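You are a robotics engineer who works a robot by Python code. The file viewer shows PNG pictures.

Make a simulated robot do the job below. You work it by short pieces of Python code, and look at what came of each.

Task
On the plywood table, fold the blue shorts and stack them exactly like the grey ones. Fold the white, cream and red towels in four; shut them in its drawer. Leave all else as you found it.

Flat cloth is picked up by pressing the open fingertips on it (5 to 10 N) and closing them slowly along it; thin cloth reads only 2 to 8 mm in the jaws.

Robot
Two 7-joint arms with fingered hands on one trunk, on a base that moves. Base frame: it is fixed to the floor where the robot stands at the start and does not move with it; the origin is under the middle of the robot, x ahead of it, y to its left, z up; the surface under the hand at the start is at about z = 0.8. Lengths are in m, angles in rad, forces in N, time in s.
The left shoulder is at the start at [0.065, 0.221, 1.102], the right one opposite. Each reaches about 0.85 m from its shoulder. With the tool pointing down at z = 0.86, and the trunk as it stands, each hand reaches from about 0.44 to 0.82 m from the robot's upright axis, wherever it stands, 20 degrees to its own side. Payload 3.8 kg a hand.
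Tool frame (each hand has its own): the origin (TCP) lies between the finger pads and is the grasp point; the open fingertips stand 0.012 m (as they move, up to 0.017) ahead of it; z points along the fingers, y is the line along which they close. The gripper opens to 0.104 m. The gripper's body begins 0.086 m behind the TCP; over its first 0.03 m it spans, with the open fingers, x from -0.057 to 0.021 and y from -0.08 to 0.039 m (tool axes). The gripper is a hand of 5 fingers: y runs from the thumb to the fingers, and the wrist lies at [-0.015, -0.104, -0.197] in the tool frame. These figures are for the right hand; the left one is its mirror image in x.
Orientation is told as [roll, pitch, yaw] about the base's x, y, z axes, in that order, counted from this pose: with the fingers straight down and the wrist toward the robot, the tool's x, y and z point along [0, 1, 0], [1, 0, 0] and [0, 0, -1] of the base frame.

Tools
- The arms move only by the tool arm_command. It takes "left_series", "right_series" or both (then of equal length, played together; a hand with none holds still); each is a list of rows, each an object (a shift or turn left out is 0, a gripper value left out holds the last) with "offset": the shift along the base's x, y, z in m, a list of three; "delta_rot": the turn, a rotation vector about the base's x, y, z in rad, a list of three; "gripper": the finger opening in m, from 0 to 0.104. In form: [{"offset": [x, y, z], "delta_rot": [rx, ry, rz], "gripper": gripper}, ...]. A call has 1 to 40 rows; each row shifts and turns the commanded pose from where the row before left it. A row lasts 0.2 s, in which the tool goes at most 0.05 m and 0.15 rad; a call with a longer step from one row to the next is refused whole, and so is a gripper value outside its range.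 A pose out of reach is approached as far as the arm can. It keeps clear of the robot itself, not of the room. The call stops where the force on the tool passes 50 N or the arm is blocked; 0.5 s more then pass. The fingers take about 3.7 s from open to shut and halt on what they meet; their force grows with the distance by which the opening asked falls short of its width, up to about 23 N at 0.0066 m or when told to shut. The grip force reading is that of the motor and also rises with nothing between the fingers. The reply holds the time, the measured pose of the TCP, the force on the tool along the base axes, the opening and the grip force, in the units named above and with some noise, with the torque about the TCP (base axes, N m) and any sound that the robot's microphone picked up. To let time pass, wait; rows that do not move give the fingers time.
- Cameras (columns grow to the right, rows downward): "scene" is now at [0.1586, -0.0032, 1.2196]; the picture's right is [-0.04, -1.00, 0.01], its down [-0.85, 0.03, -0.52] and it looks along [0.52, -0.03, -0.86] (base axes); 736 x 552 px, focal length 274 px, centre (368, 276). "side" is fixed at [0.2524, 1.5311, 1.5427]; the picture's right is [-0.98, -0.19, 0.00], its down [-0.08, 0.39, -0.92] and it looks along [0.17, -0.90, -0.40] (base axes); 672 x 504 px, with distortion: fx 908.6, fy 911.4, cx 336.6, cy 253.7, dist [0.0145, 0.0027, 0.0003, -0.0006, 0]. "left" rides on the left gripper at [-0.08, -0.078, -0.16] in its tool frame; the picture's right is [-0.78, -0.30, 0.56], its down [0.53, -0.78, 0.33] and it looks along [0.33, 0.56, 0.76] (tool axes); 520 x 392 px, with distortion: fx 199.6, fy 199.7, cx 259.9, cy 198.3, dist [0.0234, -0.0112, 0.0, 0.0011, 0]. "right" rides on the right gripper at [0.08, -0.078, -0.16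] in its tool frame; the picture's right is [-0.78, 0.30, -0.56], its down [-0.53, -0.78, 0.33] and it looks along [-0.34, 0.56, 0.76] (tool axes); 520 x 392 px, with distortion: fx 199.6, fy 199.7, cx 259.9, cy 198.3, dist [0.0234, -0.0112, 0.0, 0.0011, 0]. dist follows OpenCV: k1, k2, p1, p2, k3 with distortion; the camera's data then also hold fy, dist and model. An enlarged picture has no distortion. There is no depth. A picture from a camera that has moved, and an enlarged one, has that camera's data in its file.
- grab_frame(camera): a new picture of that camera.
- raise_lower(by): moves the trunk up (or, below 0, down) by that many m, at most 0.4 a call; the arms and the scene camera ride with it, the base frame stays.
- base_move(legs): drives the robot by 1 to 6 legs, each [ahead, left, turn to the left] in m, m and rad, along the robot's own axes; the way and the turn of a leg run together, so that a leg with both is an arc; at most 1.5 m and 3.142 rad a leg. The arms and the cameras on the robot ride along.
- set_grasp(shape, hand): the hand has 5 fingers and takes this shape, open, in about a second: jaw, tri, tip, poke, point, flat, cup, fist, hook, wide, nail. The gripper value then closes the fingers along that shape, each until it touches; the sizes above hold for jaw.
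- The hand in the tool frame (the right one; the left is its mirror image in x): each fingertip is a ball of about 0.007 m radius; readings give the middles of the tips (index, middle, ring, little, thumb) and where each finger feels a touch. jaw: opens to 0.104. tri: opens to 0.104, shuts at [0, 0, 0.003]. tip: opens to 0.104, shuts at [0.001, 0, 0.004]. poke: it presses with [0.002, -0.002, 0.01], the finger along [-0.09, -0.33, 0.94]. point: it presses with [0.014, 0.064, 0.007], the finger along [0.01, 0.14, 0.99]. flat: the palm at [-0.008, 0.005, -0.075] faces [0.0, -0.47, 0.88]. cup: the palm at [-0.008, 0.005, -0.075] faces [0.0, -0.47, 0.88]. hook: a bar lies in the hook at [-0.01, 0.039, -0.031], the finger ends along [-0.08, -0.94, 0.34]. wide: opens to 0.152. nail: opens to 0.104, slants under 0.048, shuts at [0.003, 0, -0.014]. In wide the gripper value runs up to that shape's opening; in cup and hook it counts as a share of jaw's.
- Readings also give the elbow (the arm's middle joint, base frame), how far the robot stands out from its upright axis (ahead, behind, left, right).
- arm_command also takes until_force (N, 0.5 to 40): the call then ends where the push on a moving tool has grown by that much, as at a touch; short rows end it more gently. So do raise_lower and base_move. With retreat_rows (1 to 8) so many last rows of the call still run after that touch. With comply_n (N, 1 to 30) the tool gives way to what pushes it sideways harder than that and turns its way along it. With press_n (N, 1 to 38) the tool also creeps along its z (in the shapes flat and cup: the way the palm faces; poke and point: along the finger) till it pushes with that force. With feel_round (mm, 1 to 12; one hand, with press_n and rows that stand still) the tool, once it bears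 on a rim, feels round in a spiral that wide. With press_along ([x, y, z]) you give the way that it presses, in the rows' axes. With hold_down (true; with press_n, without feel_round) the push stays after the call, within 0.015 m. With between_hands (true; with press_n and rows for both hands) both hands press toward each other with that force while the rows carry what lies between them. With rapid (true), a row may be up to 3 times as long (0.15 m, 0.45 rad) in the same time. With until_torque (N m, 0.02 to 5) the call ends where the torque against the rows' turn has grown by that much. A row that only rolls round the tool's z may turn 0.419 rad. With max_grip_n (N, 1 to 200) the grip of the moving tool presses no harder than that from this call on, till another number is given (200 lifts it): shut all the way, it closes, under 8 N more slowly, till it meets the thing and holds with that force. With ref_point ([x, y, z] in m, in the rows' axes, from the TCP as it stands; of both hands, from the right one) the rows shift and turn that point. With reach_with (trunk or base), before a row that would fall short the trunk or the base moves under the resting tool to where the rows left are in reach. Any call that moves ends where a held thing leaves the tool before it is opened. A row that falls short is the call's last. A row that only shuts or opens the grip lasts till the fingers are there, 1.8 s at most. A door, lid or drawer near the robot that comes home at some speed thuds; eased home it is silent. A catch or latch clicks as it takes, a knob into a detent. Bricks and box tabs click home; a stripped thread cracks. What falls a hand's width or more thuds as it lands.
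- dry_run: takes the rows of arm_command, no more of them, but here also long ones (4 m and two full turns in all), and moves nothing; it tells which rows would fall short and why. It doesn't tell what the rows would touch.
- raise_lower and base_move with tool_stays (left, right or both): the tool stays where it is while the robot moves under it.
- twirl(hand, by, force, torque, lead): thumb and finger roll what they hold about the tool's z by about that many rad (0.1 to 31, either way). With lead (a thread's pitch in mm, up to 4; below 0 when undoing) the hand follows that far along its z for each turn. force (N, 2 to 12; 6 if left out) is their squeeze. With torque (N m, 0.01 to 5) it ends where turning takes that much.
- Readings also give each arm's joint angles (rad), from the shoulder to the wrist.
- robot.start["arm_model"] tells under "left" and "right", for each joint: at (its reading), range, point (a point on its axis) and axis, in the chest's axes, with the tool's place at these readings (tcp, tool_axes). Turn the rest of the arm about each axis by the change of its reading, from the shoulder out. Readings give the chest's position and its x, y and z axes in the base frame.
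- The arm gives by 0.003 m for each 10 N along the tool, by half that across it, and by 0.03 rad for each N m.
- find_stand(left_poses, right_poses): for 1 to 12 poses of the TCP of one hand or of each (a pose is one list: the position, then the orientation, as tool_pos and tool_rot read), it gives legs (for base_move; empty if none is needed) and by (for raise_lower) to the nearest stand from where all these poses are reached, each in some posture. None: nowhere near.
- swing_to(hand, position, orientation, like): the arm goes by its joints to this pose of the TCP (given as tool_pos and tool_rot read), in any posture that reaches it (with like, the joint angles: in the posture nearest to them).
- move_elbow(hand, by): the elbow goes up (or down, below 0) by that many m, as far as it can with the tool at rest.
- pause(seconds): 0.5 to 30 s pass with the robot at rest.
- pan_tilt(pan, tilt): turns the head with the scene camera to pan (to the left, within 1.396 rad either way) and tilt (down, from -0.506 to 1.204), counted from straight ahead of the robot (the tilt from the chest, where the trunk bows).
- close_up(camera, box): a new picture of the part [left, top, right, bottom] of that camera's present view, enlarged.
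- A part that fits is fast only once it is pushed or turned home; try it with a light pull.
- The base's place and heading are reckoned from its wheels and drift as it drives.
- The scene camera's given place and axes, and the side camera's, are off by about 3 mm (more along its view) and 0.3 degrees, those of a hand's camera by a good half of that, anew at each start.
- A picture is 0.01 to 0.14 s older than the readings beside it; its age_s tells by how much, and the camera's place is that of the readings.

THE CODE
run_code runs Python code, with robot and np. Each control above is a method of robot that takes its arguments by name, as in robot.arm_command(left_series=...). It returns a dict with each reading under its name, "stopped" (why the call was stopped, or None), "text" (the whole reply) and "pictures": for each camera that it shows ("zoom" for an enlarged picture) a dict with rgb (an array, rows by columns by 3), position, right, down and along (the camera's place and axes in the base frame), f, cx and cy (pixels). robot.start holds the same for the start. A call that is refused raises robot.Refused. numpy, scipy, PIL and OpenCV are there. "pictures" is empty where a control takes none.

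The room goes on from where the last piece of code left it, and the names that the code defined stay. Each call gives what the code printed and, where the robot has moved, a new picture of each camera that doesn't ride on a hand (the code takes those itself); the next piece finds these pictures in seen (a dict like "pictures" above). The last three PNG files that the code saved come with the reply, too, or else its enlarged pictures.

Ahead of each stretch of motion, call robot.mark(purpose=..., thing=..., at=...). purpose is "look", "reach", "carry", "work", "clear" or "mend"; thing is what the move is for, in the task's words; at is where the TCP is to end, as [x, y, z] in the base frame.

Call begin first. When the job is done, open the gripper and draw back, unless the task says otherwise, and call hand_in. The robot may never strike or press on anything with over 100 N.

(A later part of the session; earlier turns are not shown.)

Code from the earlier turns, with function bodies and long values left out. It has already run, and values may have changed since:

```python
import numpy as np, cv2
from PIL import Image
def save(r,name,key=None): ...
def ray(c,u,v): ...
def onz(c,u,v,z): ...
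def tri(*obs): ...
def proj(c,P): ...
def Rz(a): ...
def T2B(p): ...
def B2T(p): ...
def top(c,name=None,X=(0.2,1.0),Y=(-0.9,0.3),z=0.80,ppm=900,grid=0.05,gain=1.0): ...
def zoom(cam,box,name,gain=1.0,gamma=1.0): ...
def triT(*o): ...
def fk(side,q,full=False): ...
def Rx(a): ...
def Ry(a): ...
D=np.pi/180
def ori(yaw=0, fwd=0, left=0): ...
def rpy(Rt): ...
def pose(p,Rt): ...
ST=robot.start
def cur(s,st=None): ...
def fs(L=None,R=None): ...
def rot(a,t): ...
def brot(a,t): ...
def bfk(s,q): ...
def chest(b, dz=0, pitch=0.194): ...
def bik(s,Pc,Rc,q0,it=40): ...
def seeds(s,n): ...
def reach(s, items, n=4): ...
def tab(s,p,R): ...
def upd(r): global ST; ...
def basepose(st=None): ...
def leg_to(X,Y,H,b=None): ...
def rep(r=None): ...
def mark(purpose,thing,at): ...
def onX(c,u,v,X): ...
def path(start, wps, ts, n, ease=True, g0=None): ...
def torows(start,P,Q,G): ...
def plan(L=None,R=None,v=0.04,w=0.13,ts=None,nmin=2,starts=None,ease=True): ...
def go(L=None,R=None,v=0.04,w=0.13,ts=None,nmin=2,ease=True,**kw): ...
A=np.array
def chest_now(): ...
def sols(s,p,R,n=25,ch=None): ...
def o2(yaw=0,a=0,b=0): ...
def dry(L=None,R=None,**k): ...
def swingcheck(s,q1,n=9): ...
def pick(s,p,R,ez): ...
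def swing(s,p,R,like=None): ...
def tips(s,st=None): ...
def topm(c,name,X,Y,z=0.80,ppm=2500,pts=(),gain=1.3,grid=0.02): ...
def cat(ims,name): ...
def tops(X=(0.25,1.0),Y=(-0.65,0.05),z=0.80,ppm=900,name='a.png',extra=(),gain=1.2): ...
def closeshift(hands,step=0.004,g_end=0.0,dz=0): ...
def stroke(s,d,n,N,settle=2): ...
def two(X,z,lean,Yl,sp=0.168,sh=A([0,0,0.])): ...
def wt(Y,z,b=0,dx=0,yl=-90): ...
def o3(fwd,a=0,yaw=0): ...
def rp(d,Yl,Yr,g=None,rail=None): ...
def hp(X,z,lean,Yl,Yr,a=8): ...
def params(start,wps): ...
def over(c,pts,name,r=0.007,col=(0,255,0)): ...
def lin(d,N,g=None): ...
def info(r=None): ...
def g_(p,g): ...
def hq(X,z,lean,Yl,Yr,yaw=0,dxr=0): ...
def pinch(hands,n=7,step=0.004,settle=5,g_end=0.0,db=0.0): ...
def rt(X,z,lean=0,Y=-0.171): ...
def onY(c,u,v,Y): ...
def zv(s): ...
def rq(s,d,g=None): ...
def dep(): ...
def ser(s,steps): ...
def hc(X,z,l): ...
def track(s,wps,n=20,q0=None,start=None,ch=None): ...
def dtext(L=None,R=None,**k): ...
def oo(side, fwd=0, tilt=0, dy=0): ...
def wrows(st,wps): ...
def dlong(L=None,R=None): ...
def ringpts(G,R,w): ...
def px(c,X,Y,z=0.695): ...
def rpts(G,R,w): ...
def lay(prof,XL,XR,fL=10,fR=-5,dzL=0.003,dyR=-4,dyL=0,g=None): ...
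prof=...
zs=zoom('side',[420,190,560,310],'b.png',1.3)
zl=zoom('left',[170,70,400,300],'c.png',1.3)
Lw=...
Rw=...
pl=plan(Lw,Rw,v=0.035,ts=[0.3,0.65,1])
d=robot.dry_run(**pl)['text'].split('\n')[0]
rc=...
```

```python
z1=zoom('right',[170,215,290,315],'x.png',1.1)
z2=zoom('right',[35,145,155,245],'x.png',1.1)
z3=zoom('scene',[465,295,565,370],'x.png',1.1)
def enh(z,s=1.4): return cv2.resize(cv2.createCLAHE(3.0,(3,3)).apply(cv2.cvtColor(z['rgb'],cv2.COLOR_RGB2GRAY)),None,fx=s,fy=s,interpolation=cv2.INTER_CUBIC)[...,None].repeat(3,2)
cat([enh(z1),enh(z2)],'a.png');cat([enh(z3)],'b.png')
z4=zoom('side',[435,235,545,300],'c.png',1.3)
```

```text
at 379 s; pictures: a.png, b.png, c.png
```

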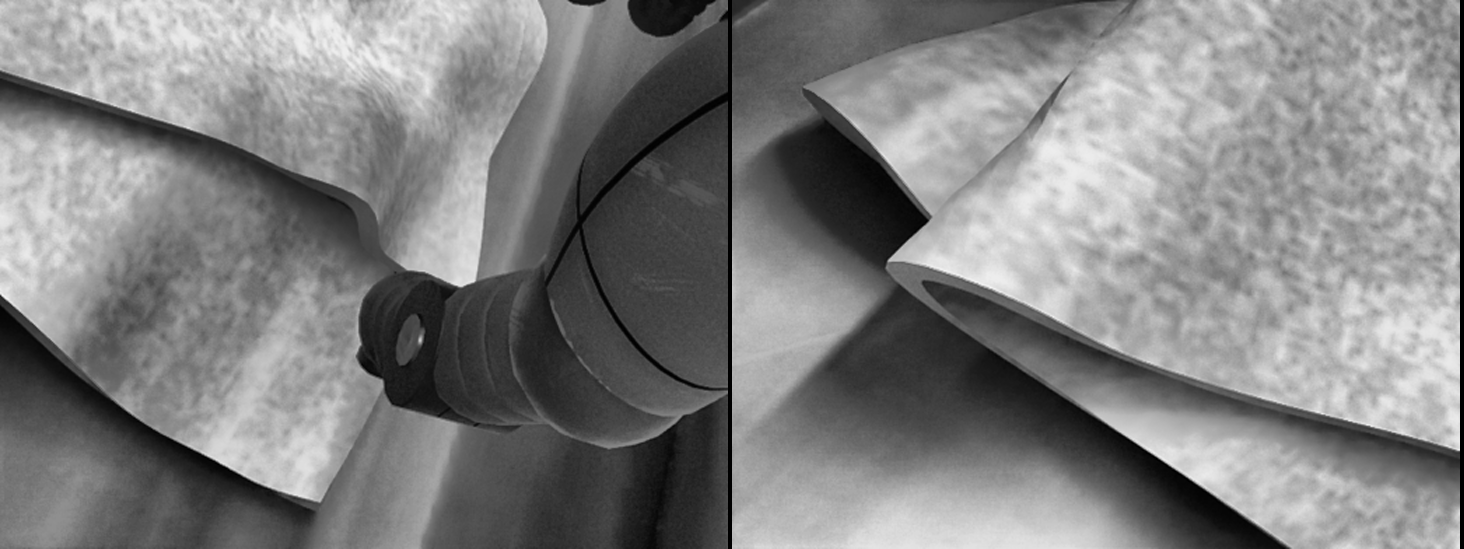

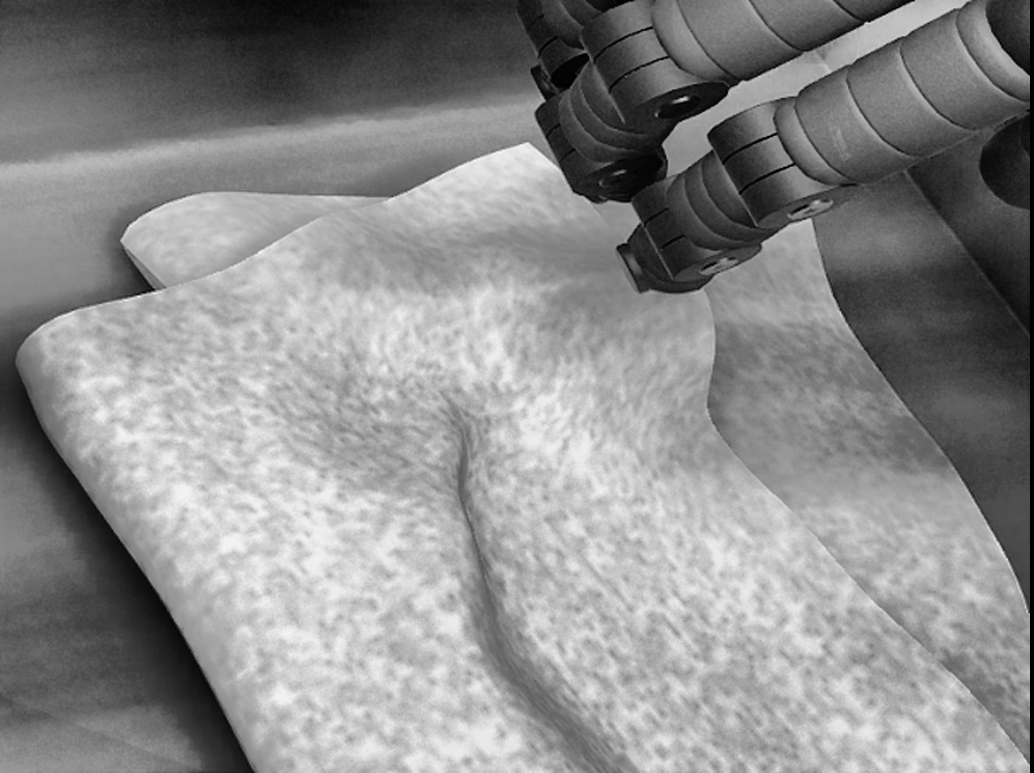

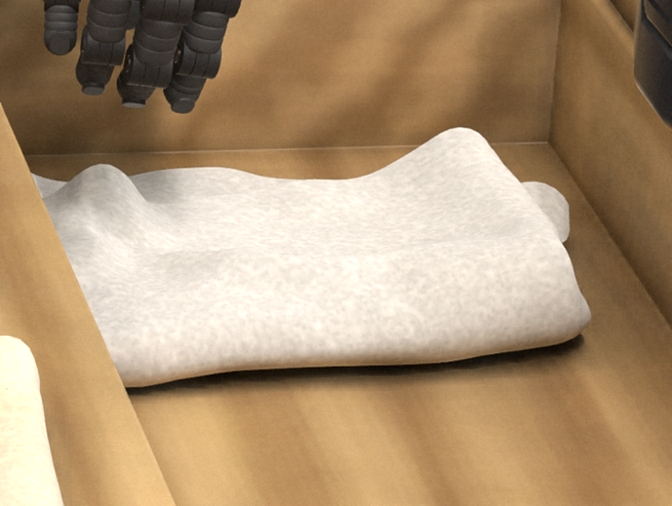

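```python
s=1.4
print('hump top',triT((z1,357/s,196/s),(z4,103,166)),triT((z1,357/s,196/s),(z3,712/s,300/s)))
print('hump near foot',triT((z1,215/s,137/s),(z3,709/s,408/s)))
print('2nd corner',triT((z1,320/s,503/s),(z3,805/s,215/s)))
print('top corner',triT((z1,478/s,285/s),(z3,528/s,143/s)))
z0=zoom('scene',[450,290,650,440],'x.png',1.0)
print('tube top',triT((z2,(888-732)/s,263/s),(z0,548,400)),'tube bot',triT((z2,(805-732)/s,90/s),(z0,530,497)))
ims=[topm(z1,None,(0.20,0.31),(-0.54,-0.40),z,5000,gain=1.1,grid=0.01) for z in (0.71,)]+[topm(z3,None,(0.20,0.31),(-0.54,-0.40),0.71,5000,gain=1.1,grid=0.01)]
cat(ims,'a.png')
```

```text
hump top (array([ 0.242, -0.469,  0.715]), [0.0018, 0.0018]) (array([ 0.233, -0.473,  0.728]), [0.0004, 0.0004])
hump near foot (array([ 0.213, -0.471,  0.712]), [0.0063, 0.0063])
2nd corner (array([ 0.261, -0.524,  0.708]), [0.0013, 0.0013])
top corner (array([ 0.281, -0.471,  0.712]), [0.001, 0.001])
tube top (array([ 0.088, -0.5  ,  0.723]), [0.0018, 0.0018]) tube bot (array([ 0.059, -0.48 ,  0.701]), [0.0, 0.0])
at 379 s; pictures: x.png, a.png
```

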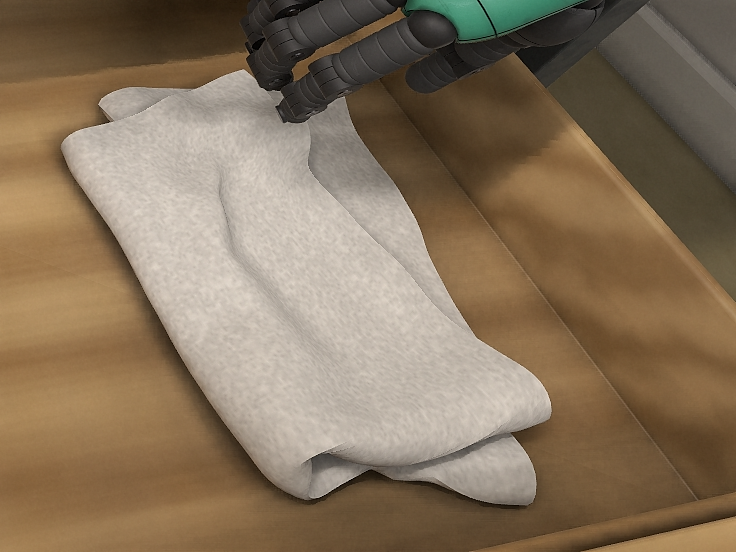

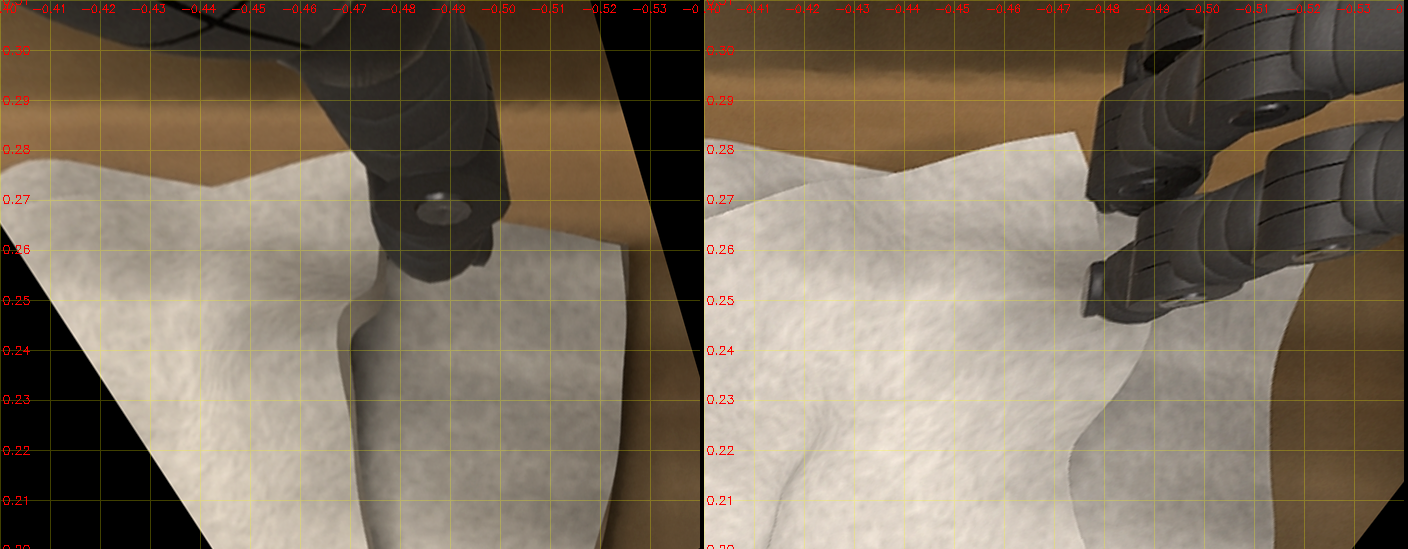

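```python
Rt=oo('right',6,0,0)
G=A([0.237,-0.461,0.7215])
mark('mend','white towel',G)
r=go(None,[(G+A([-0.002,0,0.018]),Rt,0.04),(G,Rt,0.038)],v=0.015,nmin=6)
print(tips('right'))
z1=zoom('right',[170,170,330,310],'a.png',1.3)
z3=zoom('scene',[465,285,585,375],'b.png',1.2)
z4=zoom('side',[435,225,545,300],'c.png',1.3)
```

```text
t 381.0 stopped None base [-0.197 -0.059  0.007]
left [ 0.3613 -0.27    0.8853] rpyT [  7.9   0.4 -83.1] F [-0.4  0.1 -0.2] w 0.0815 g 0.0 elb [0.18 0.12 1.03]
right [ 0.2377 -0.4615  0.7214] rpyT [-6.1  0.3 89.9] F [-0.   0.6 -0.2] w 0.0374 g 0.1 elb [-0.09 -0.53  0.88]
[[ 0.232 -0.438  0.718]
 [ 0.248 -0.436  0.719]
 [ 0.266 -0.437  0.725]
 [ 0.278 -0.435  0.738]
 [ 0.238 -0.484  0.72 ]]
at 381 s; pictures: scene, side, a.png, b.png, c.png
```

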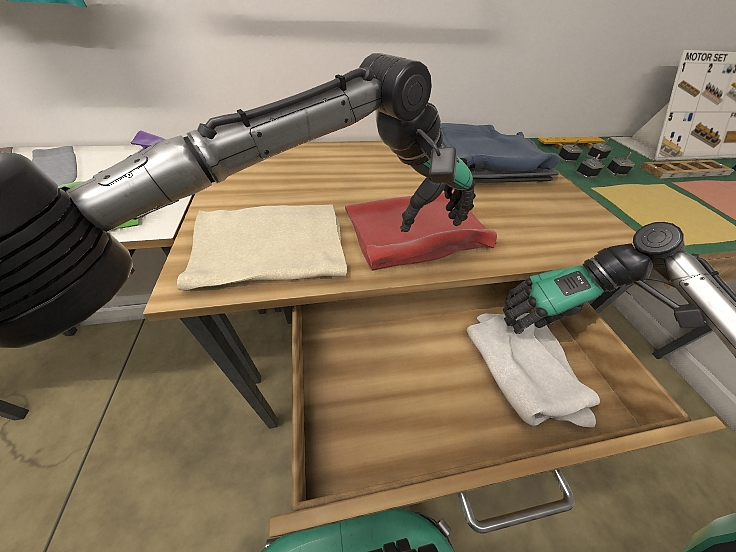

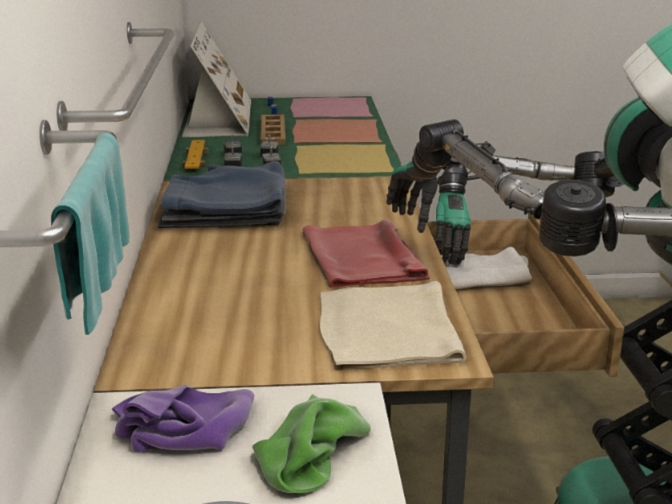

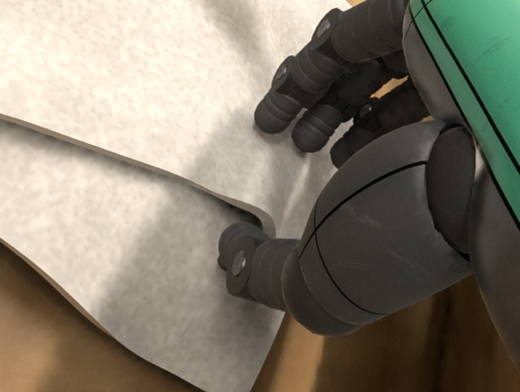

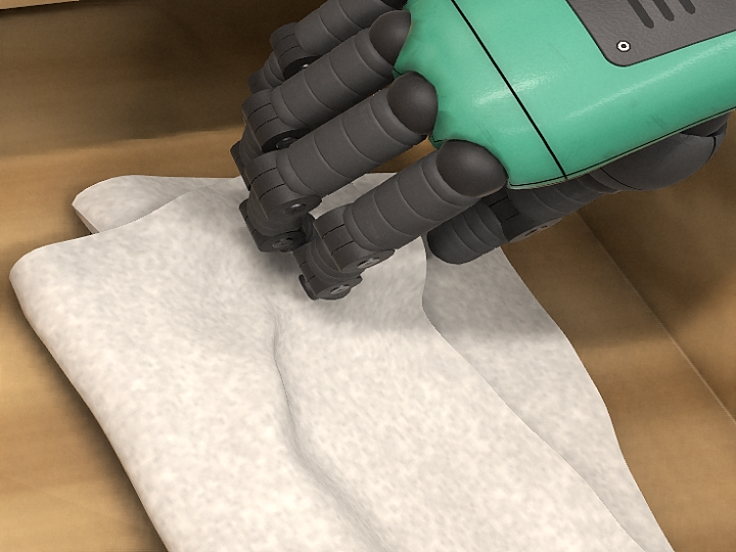

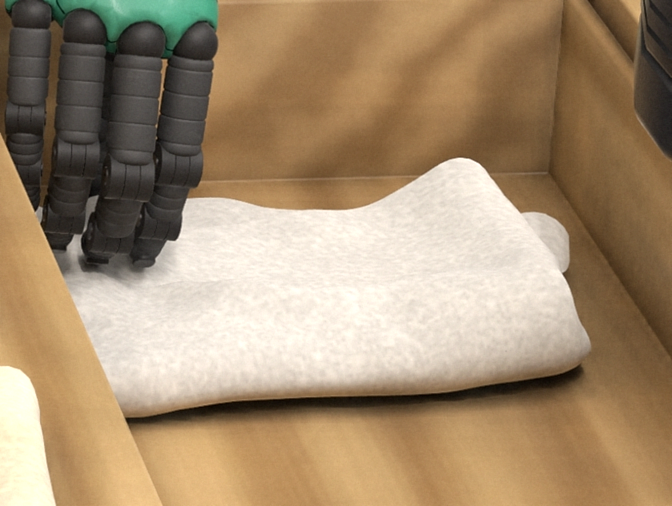

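```python
rows=lin([0.001,0,-0.005],2)
N=9;w=ST['right_grip_width']
for i in range(N): rows+=lin([0,w/2/N,0],1,max(0,w*(1-(i+1)/N)))
rows+=[{'gripper':0.0}]*2
r=upd(robot.arm_command(right_series=rows));rep();print(tips('right'))
z1=zoom('right',[170,170,330,310],'a.png',1.3)
z3=zoom('scene',[465,285,585,375],'b.png',1.2)
```

```text
t 384.1 stopped None base [-0.197 -0.059  0.008]
left [ 0.3612 -0.2698  0.8852] rpyT [  7.9   0.4 -83.1] F [-0.3  0.1 -0.2] w 0.0815 g 0.0 elb [0.18 0.12 1.03]
right [ 0.2382 -0.4425  0.7163] rpyT [-6.1  0.3 89.9] F [-0.3  0.8  0. ] w 0.0051 g 22.8 elb [-0.09 -0.53  0.88]
[[ 0.233 -0.431  0.711]
 [ 0.25  -0.435  0.714]
 [ 0.266 -0.438  0.719]
 [ 0.28  -0.435  0.732]
 [ 0.237 -0.445  0.716]]
at 384 s; pictures: scene, side, a.png, b.png
```

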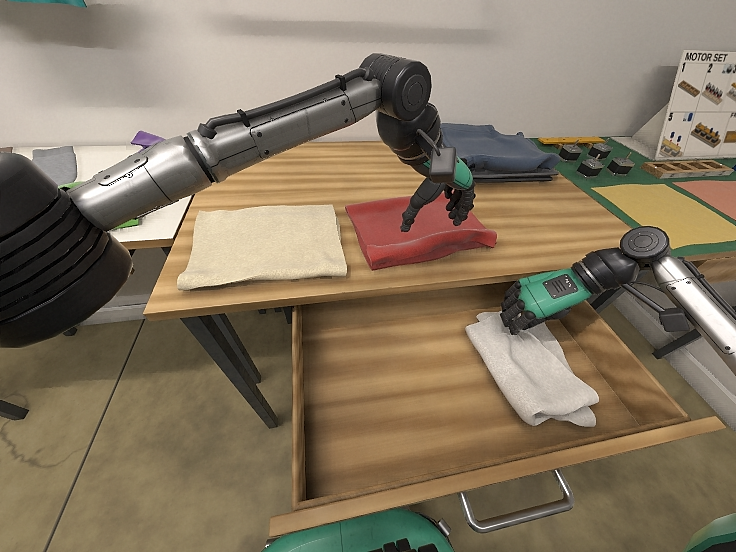

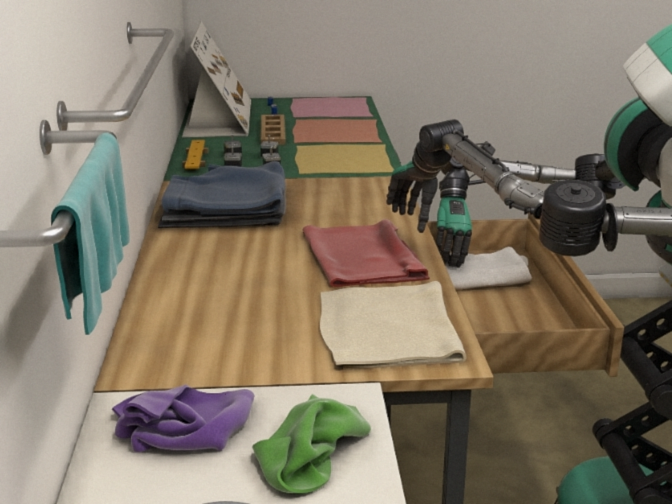

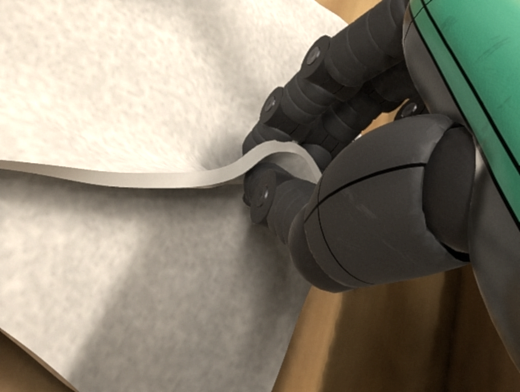

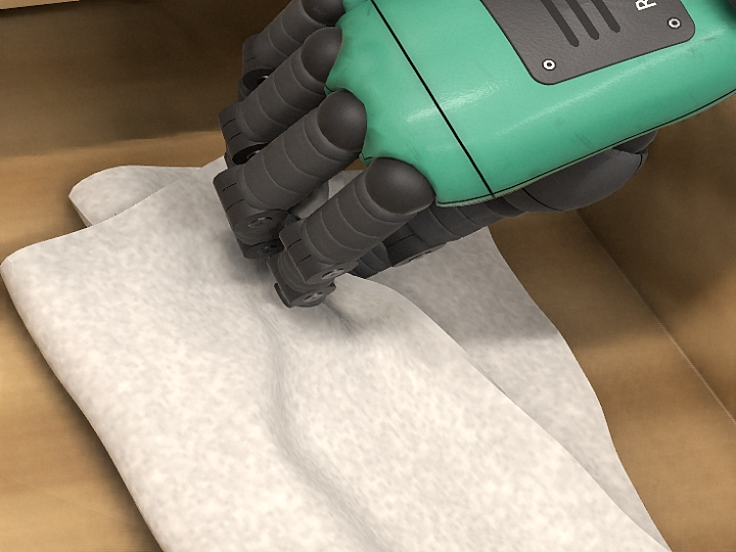

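```python
mark('mend','white towel',[0.221,-0.486,0.724])
r=go(None,[(A([0.233,-0.455,0.731]),oo('right',6,0,-4)),(A([0.221,-0.486,0.727]),oo('right',6,0,-13))],v=0.009,nmin=7)
rc=robot.grab_frame(camera='right')['pictures']['right']
zc=zoom('scene',[450,290,650,440],'b.png',1.2)
cat([topm(c,None,(0.03,0.33),(-0.60,-0.30),0.708,2000,gain=1.15) for c in (rc,zc)],'a.png')
z1=zoom('right',[100,150,330,320],'c.png',1.2)
```

```text
t 386.1 stopped None base [-0.197 -0.059  0.007]
left [ 0.3612 -0.2699  0.8852] rpyT [  7.9   0.4 -83.1] F [-0.2 -0.1 -0.3] w 0.0815 g 0.1 elb [0.18 0.12 1.03]
right [ 0.2211 -0.4858  0.7265] rpyT [-5.8 -1.4 77.4] F [-0.5  0.6 -0.3] w 0.0031 g 23.1 elb [-0.13 -0.52  0.87]
at 386 s; pictures: scene, side, b.png, a.png, c.png
```

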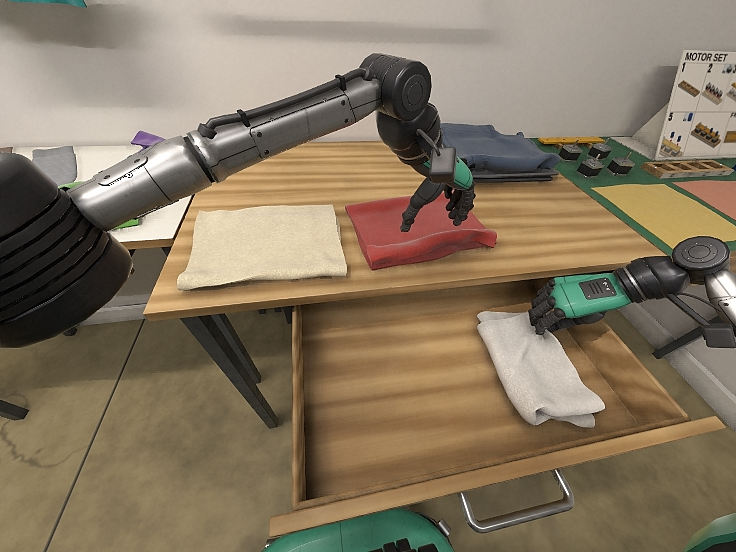

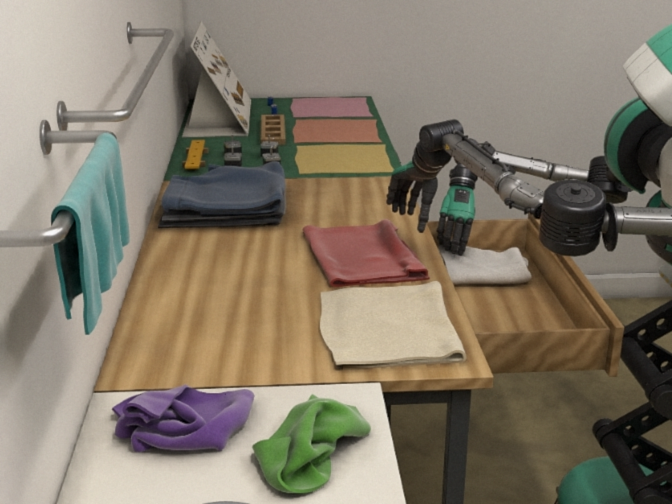

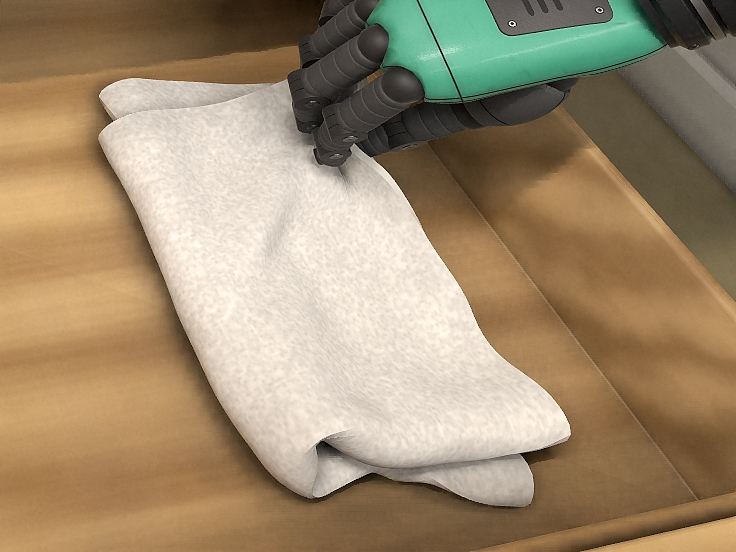

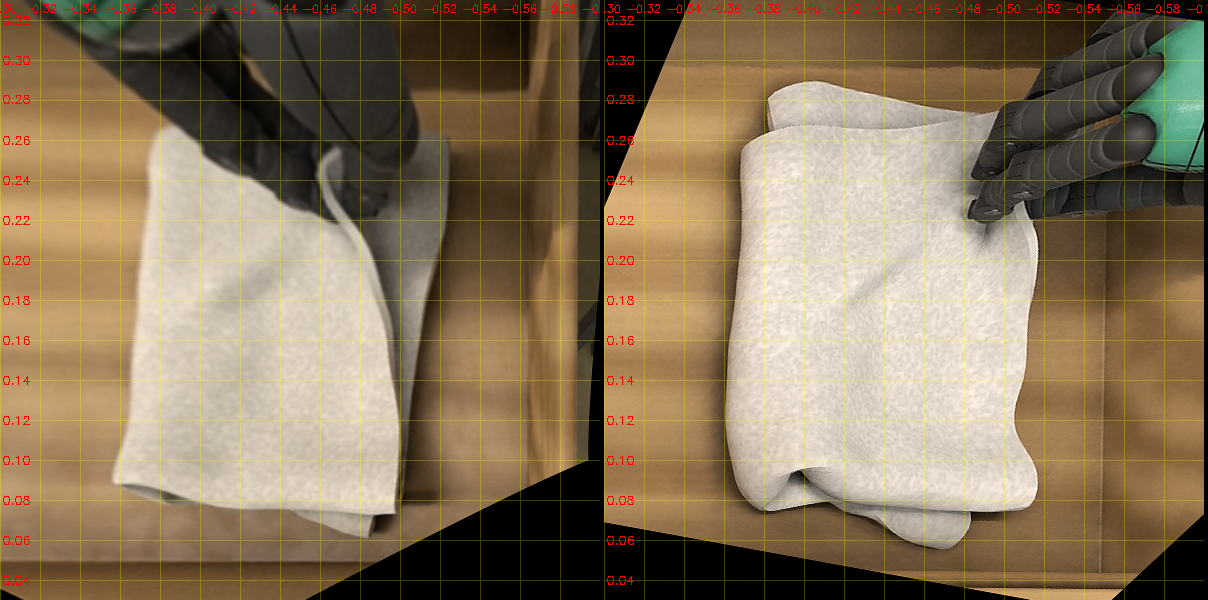

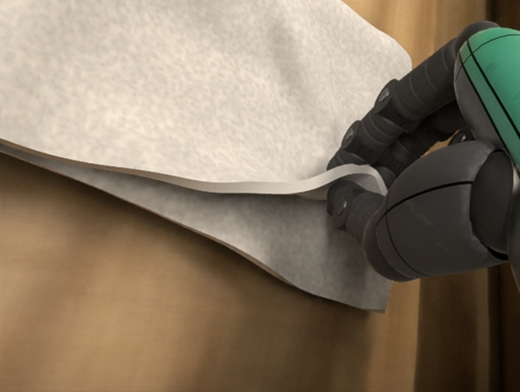

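```python
zl=zoom('left',[60,20,420,330],'b.png',1.2)
zc=zoom('scene',[330,165,510,300],'c.png',1.1)
zs=robot.close_up(camera='side',box=[290,195,450,315])['pictures']['zoom']
cat([topm(c,None,(0.30,0.62),(-0.47,-0.11),0.81,1500,gain=1.25) for c in (zl,zc,zs)],'a.png')
```

```text
at 386 s; pictures: b.png, c.png, a.png
```

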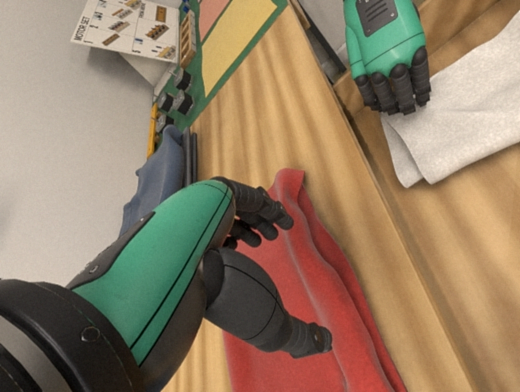

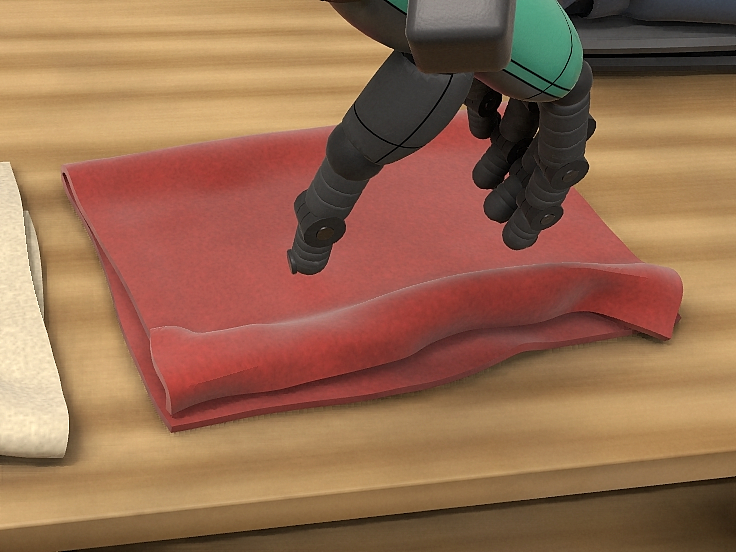

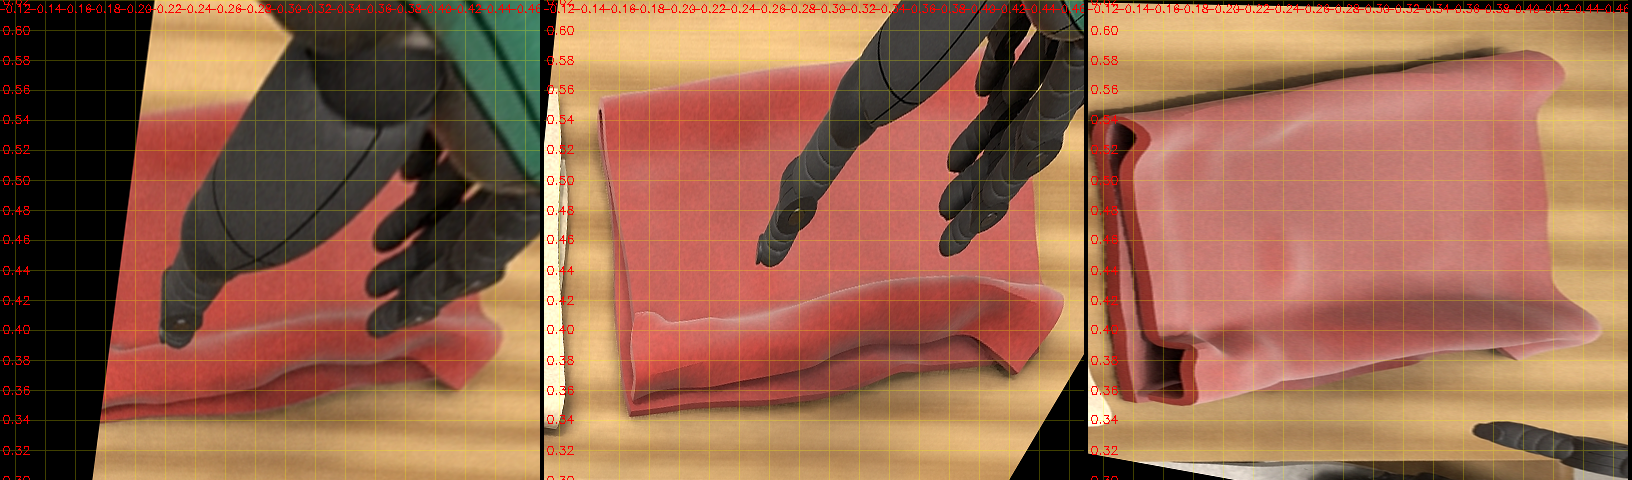

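```python
for XR,aR,aL in [(0.503,-10,6),(0.503,-13,6),(0.503,-16,8),(0.497,-12,6)]:
    PRr=A([XR,-0.289,0.812]);PLr=A([0.402,-0.2995,0.807])
    Rr=o2(96.5,aR,1.3);Rl=o2(-83.5,aL,1.3)
    L=[(A([0.375,-0.28,0.88]),Rl,0.08),(A([0.385,-0.29,0.87]),Rl,0.08),(PLr+A([0,0,0.03]),Rl,0.08),(PLr,Rl,0.08)]
    R_=[(A([0.22,-0.50,0.86]),o2(85,-8,0),0.06),(A([0.46,-0.40,0.89]),Rr,0.08),(PRr+A([-0.004,0,0.03]),Rr,0.08),(PRr,Rr,0.08)]
    print(XR,aR,aL);dlong(L,R_)
c,CR=chest_now();print(c,c+CR@A([0.0397,-0.2211,0]))
```

```text
0.503 -10 6
every row is in reach
0.503 -13 6
every row is in reach
0.503 -16 8
every row is in reach
0.497 -12 6
every row is in reach
[-0.14437042 -0.05868077  1.0459    ] [-0.10570478 -0.27969609  1.03479536]
at 386 s; pictures: scene, side
```

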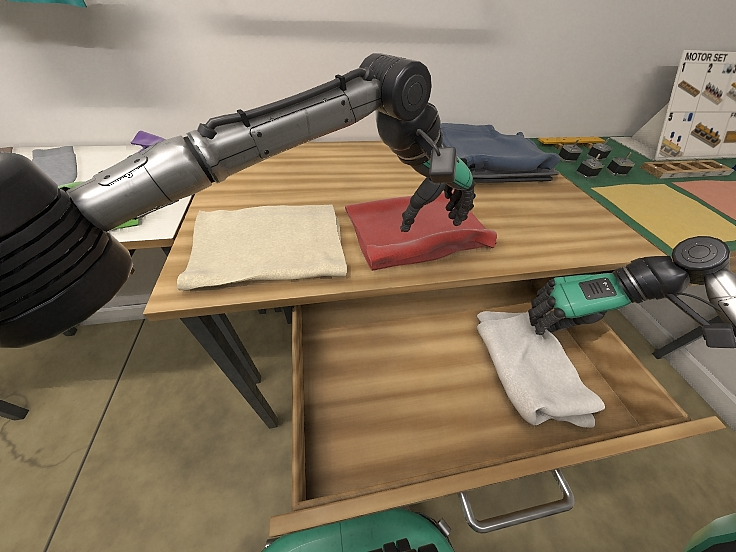

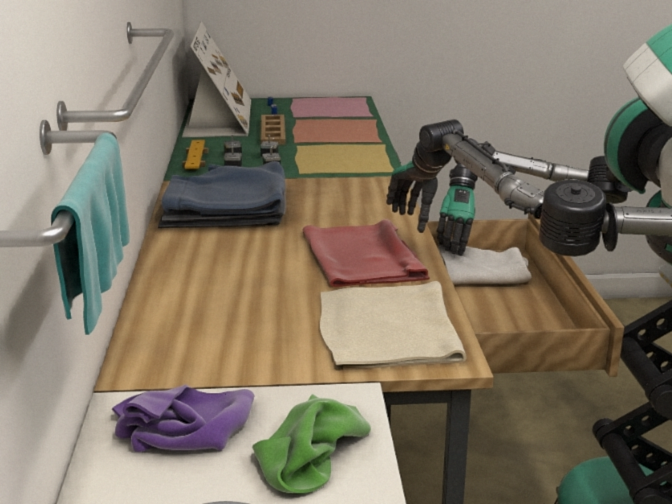

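```python
mark('clear','white towel',[0.22,-0.50,0.80])
st=cur('right')
w1=[(A([0.219,-0.497,0.730]),oo('right',6,8,-13),0.022),(A([0.217,-0.503,0.748]),oo('right',6,10,-13),0.028),(A([0.219,-0.503,0.80]),oo('right',7,6,-10),0.04)]
r=go(None,w1,v=0.03,ts=[0.45,0.72,1],nmin=9,ease=False)
Rr=o2(96.5,-12,1.3);Rl=o2(-83.5,9,1.3)
PRr=A([0.505,-0.2885,0.812]);PLr=A([0.402,-0.2995,0.807])
Rw=[(A([0.25,-0.498,0.87]),o2(84,-8,0),0.05),(A([0.37,-0.475,0.89]),o2(90,-10,1),0.065),(A([0.475,-0.41,0.885]),Rr,0.08),(A([0.502,-0.315,0.862]),Rr,0.08),(PRr+A([0,0,0.028]),Rr,0.08)]
pl0=cur('left')
Lw=[(pl0[0],pl0[1],0.08),(pl0[0],pl0[1],0.08),(A([0.368,-0.275,0.882]),Rl,0.08),(A([0.39,-0.292,0.868]),Rl,0.08),(PLr+A([0,0,0.042]),Rl,0.08)]
pl=plan(Lw,Rw,v=0.04,ts=[0.15,0.38,0.63,0.85,1])
d=robot.dry_run(**pl)['text'].split('\n')[0];print(d)
if 'every' in d:
    mark('reach','red towel',PRr)
    r=upd(robot.arm_command(**pl));rep()
    rc=robot.grab_frame(camera='right')['pictures']['right'];lc=robot.grab_frame(camera='left')['pictures']['left']
    pts=list(tips('left'))+list(tips('right'))
    cat([topm(c,None,(0.30,0.62),(-0.47,-0.11),0.81,1600,pts,gain=1.25) for c in (lc,rc)],'a.png')
    zc=zoom('scene',[450,290,650,440],'b.png',1.2)
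    z4=zoom('side',[290,150,470,300],'c.png',1.2)
```

```text
t 388.5 stopped None base [-0.197 -0.059  0.007]
left [ 0.3612 -0.2699  0.8851] rpyT [  7.9   0.4 -83.1] F [-0.3 -0.1 -0.2] w 0.0815 g 0.1 elb [0.18 0.12 1.03]
right [ 0.2197 -0.5032  0.7999] rpyT [-8.2  4.5 79.9] F [-0.1  0.2 -0.4] w 0.0398 g 0.1 elb [-0.12 -0.54  0.9 ]
every row is in reach
t 392.7 stopped None base [-0.197 -0.059  0.007]
left [ 0.4027 -0.2993  0.8489] rpyT [  9.2  -0.9 -83.7] F [-0.2 -0.  -0.2] w 0.0819 g 0.0 elb [0.17 0.06 1.03]
right [ 0.5045 -0.2883  0.8398] rpyT [-11.8  -1.   96.5] F [-0.3  0.3  0.1] w 0.0796 g 0.0 elb [ 0.17 -0.38  0.98]
at 393 s; pictures: scene, side, a.png, b.png, c.png
```

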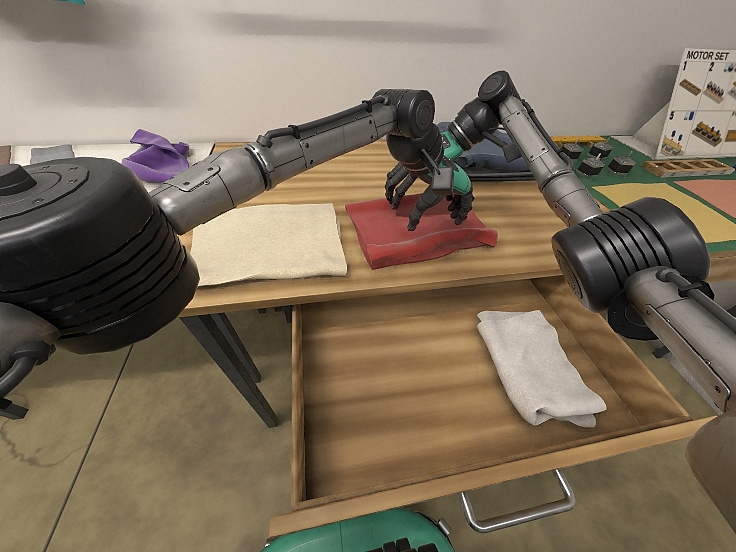

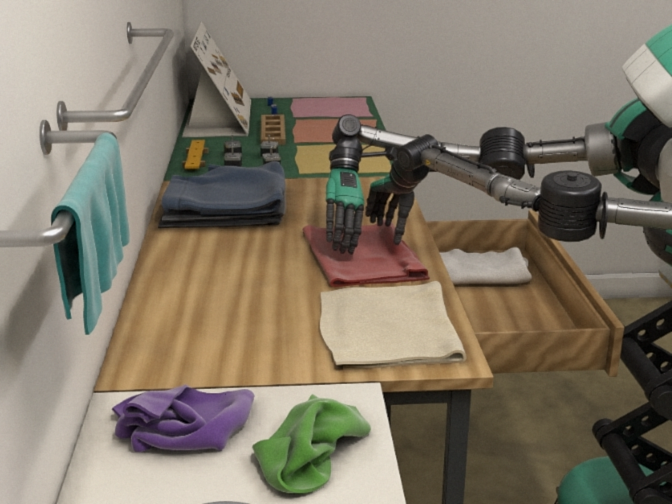

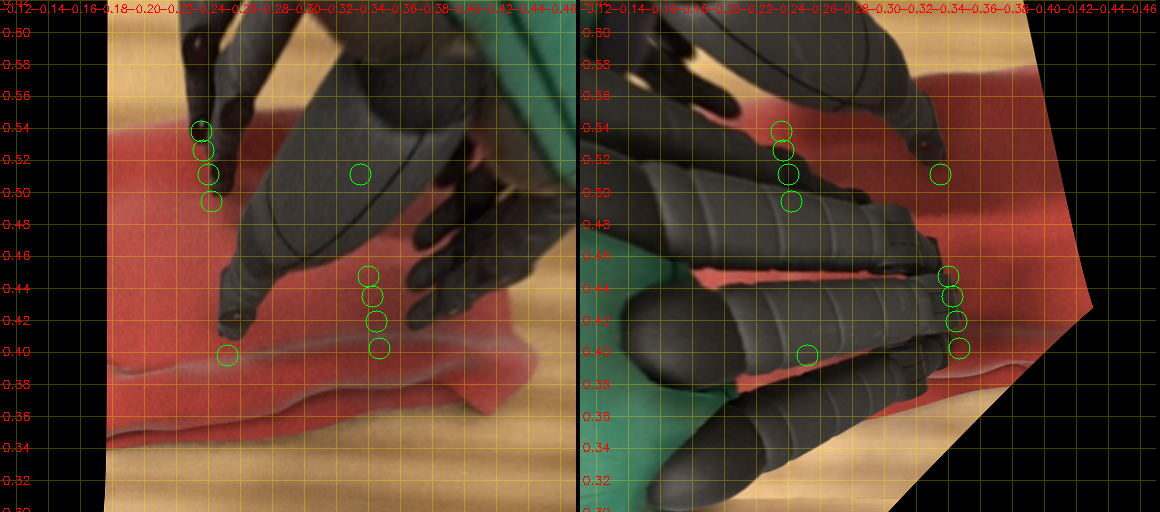

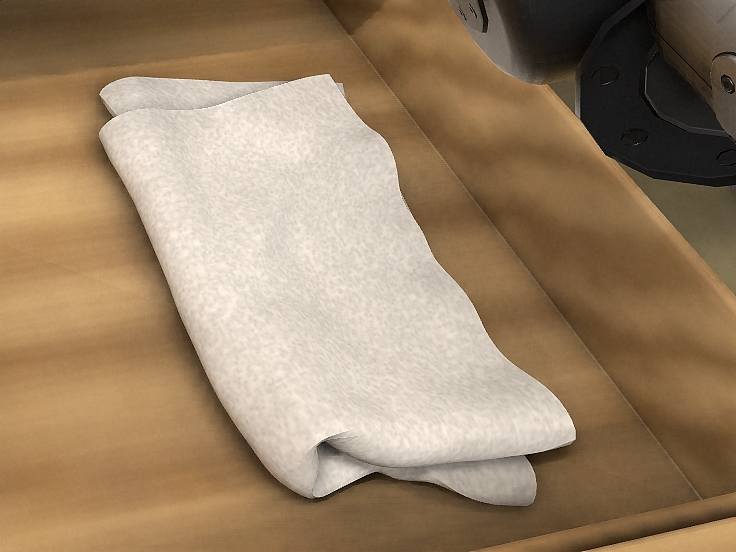

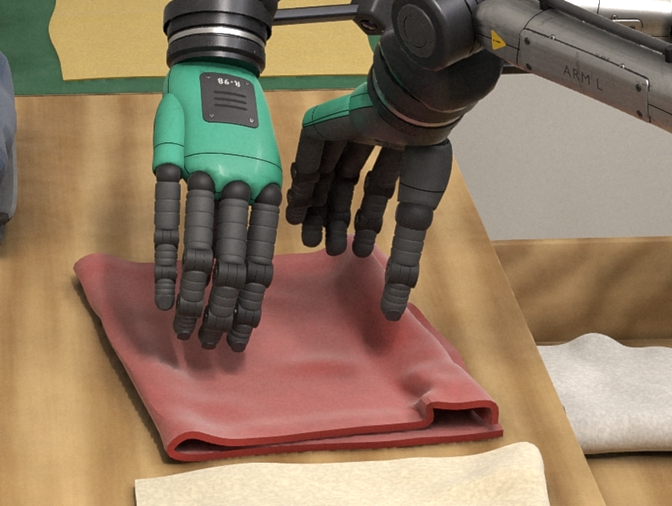

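```python
PRr=A([0.505,-0.2855,0.812]);PLr=A([0.403,-0.296,0.807])
Lw=[(PLr+A([0.004,0,0.028]),Rl,0.08),(PLr+A([0,0,0.009]),Rl,0.08)]
Rw=[(PRr+A([0,0,0.02]),Rr,0.08),(PRr+A([0,0,0.009]),Rr,0.08)]
go(Lw,Rw,v=0.012,nmin=4)
mark('work','red towel',PRr)
r=pinch({'left':0,'right':0},n=8,step=0.0045,settle=5)
print(tips('left'),tips('right'))
z4=zoom('side',[290,170,470,305],'b.png',1.2)
zc=zoom('scene',[330,150,510,285],'a.png',1.1)
```

```text
t 393.8 stopped None base [-0.197 -0.059  0.007]
left [ 0.4021 -0.2964  0.8163] rpyT [  9.1  -1.4 -83.7] F [0.  0.  0.2] w 0.0811 g 0.0 elb [0.17 0.07 1.01]
right [ 0.5049 -0.286   0.822 ] rpyT [-11.9  -1.5  96.9] F [-0.4  0.6  0.3] w 0.08 g 0.1 elb [ 0.17 -0.37  0.97]
t 406.2 stopped None base [-0.197 -0.059  0.007]
left [ 0.4012 -0.2981  0.8119] rpyT [  9.2  -1.9 -83.7] F [-0.4 -0.9  8. ] w 0.0152 g 23.4 elb [0.17 0.07 1.01]
right [ 0.5037 -0.2838  0.8183] rpyT [-12.2  -1.8  97. ] F [-0.   1.   8.2] w 0.0109 g 22.8 elb [ 0.17 -0.37  0.97]
[[ 0.398 -0.314  0.809]
 [ 0.415 -0.312  0.811]
 [ 0.429 -0.305  0.816]
 [ 0.442 -0.305  0.83 ]
 [ 0.401 -0.29   0.811]] [[ 0.498 -0.27   0.814]
 [ 0.514 -0.268  0.817]
 [ 0.53  -0.271  0.824]
 [ 0.541 -0.27   0.84 ]
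 [ 0.504 -0.293  0.816]]
at 406 s; pictures: scene, side, b.png, a.png
```

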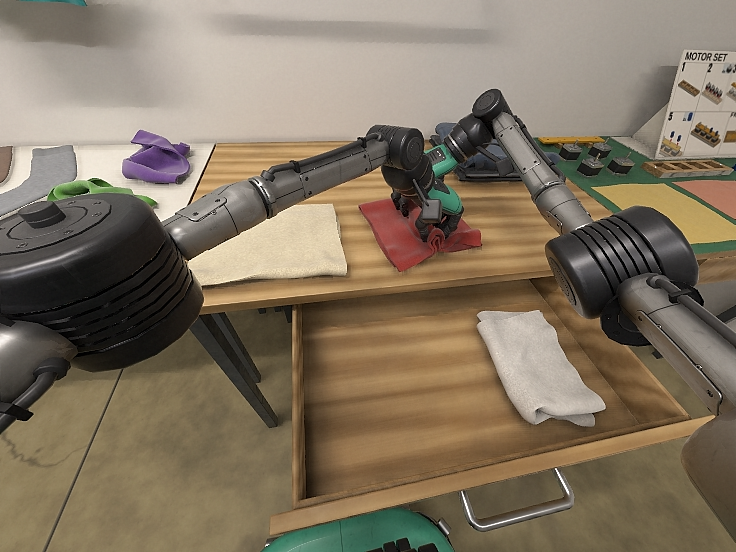

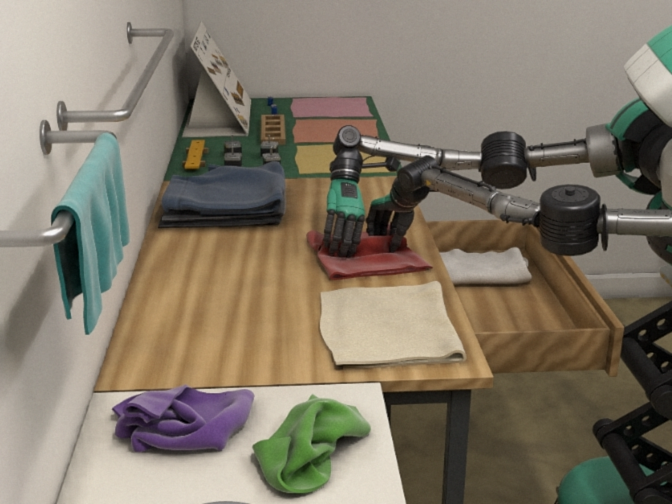

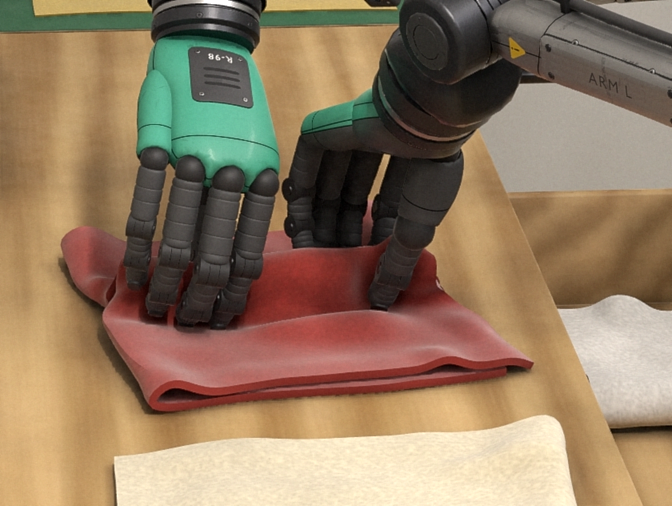

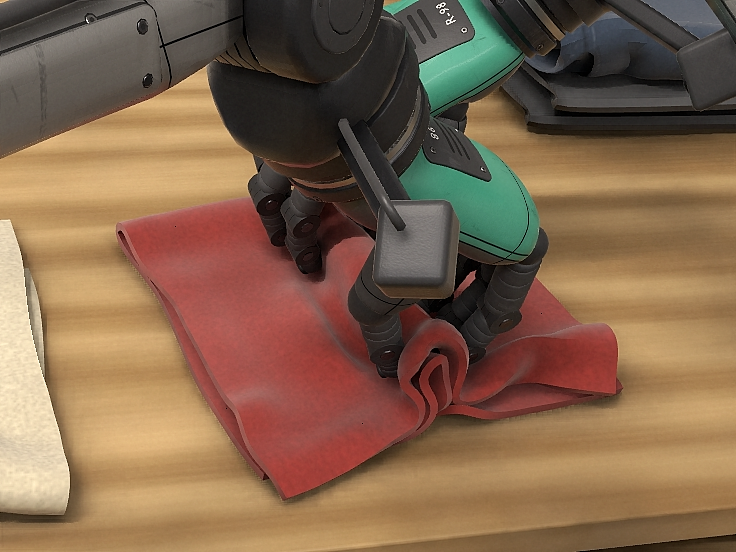

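```python
pL,RL=cur('left');pR,RR=cur('right')
def pair(C,yaw,fL,fR,t,half=0.051,dz=0.003):
    u=A([np.cos(yaw*D),np.sin(yaw*D),0]);Z=Rz(yaw*D)
    return (A(C)-half*u+A([0,0,-dz]),Z@oo('left',fL,t)),(A(C)+half*u+A([0,0,dz]),Z@oo('right',fR,t))
C0=(pL+pR)/2;half=np.linalg.norm((pR-pL)[:2])/2;yaw0=np.degrees(np.arctan2(*(pR-pL)[1::-1]));print(C0,half,yaw0)
seq=[pair(C0+A([-0.002,0,0.05]),7.5,9,11,0,half),pair(C0+A([-0.012,0,0.11]),6.5,8,9,0,half,0.002),pair([0.33,-0.315,0.94],3,6,4,4,half,0.001),pair([0.20,-0.35,0.915],0,4,-2,14,half,0),pair([0.166,-0.368,0.84],0,3,-4,25,half,0)]
Lw=[s[0] for s in seq];Rw=[s[1] for s in seq]
pl=plan(Lw,Rw,v=0.03,ts=[0.19,0.38,0.59,0.81,1],nmin=24)
d=robot.dry_run(**pl)['text'].split('\n')[0];print(d)
if 'every' in d:
    mark('carry','red towel',[0.217,-0.27,0.712])
    r=upd(robot.arm_command(**pl));rep()
    zs=zoom('side',[420,170,560,290],'b.png',1.3)
    zr=zoom('right',[80,110,340,370],'a.png',1.4)
    zl=zoom('left',[170,130,400,350],'c.png',1.3)
```

```text
[ 0.45243098 -0.29098307  0.8151    ] 0.05175772889144191 7.941318110583803
every row is in reach
t 412.5 stopped None base [-0.197 -0.059  0.007]
left [ 0.116  -0.3667  0.8345] rpyT [  2.8 -24.4 -90. ] F [0.8 0.3 0.2] w 0.0101 g 22.5 elb [0.18 0.13 0.99]
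right [ 0.2185 -0.3703  0.8335] rpyT [ 4.5 25.4 90.3] F [-1.5  0.5 -0.8] w 0.0055 g 23.1 elb [-0.02 -0.56  0.99]
at 414 s; pictures: scene, side, b.png, a.png, c.png
```

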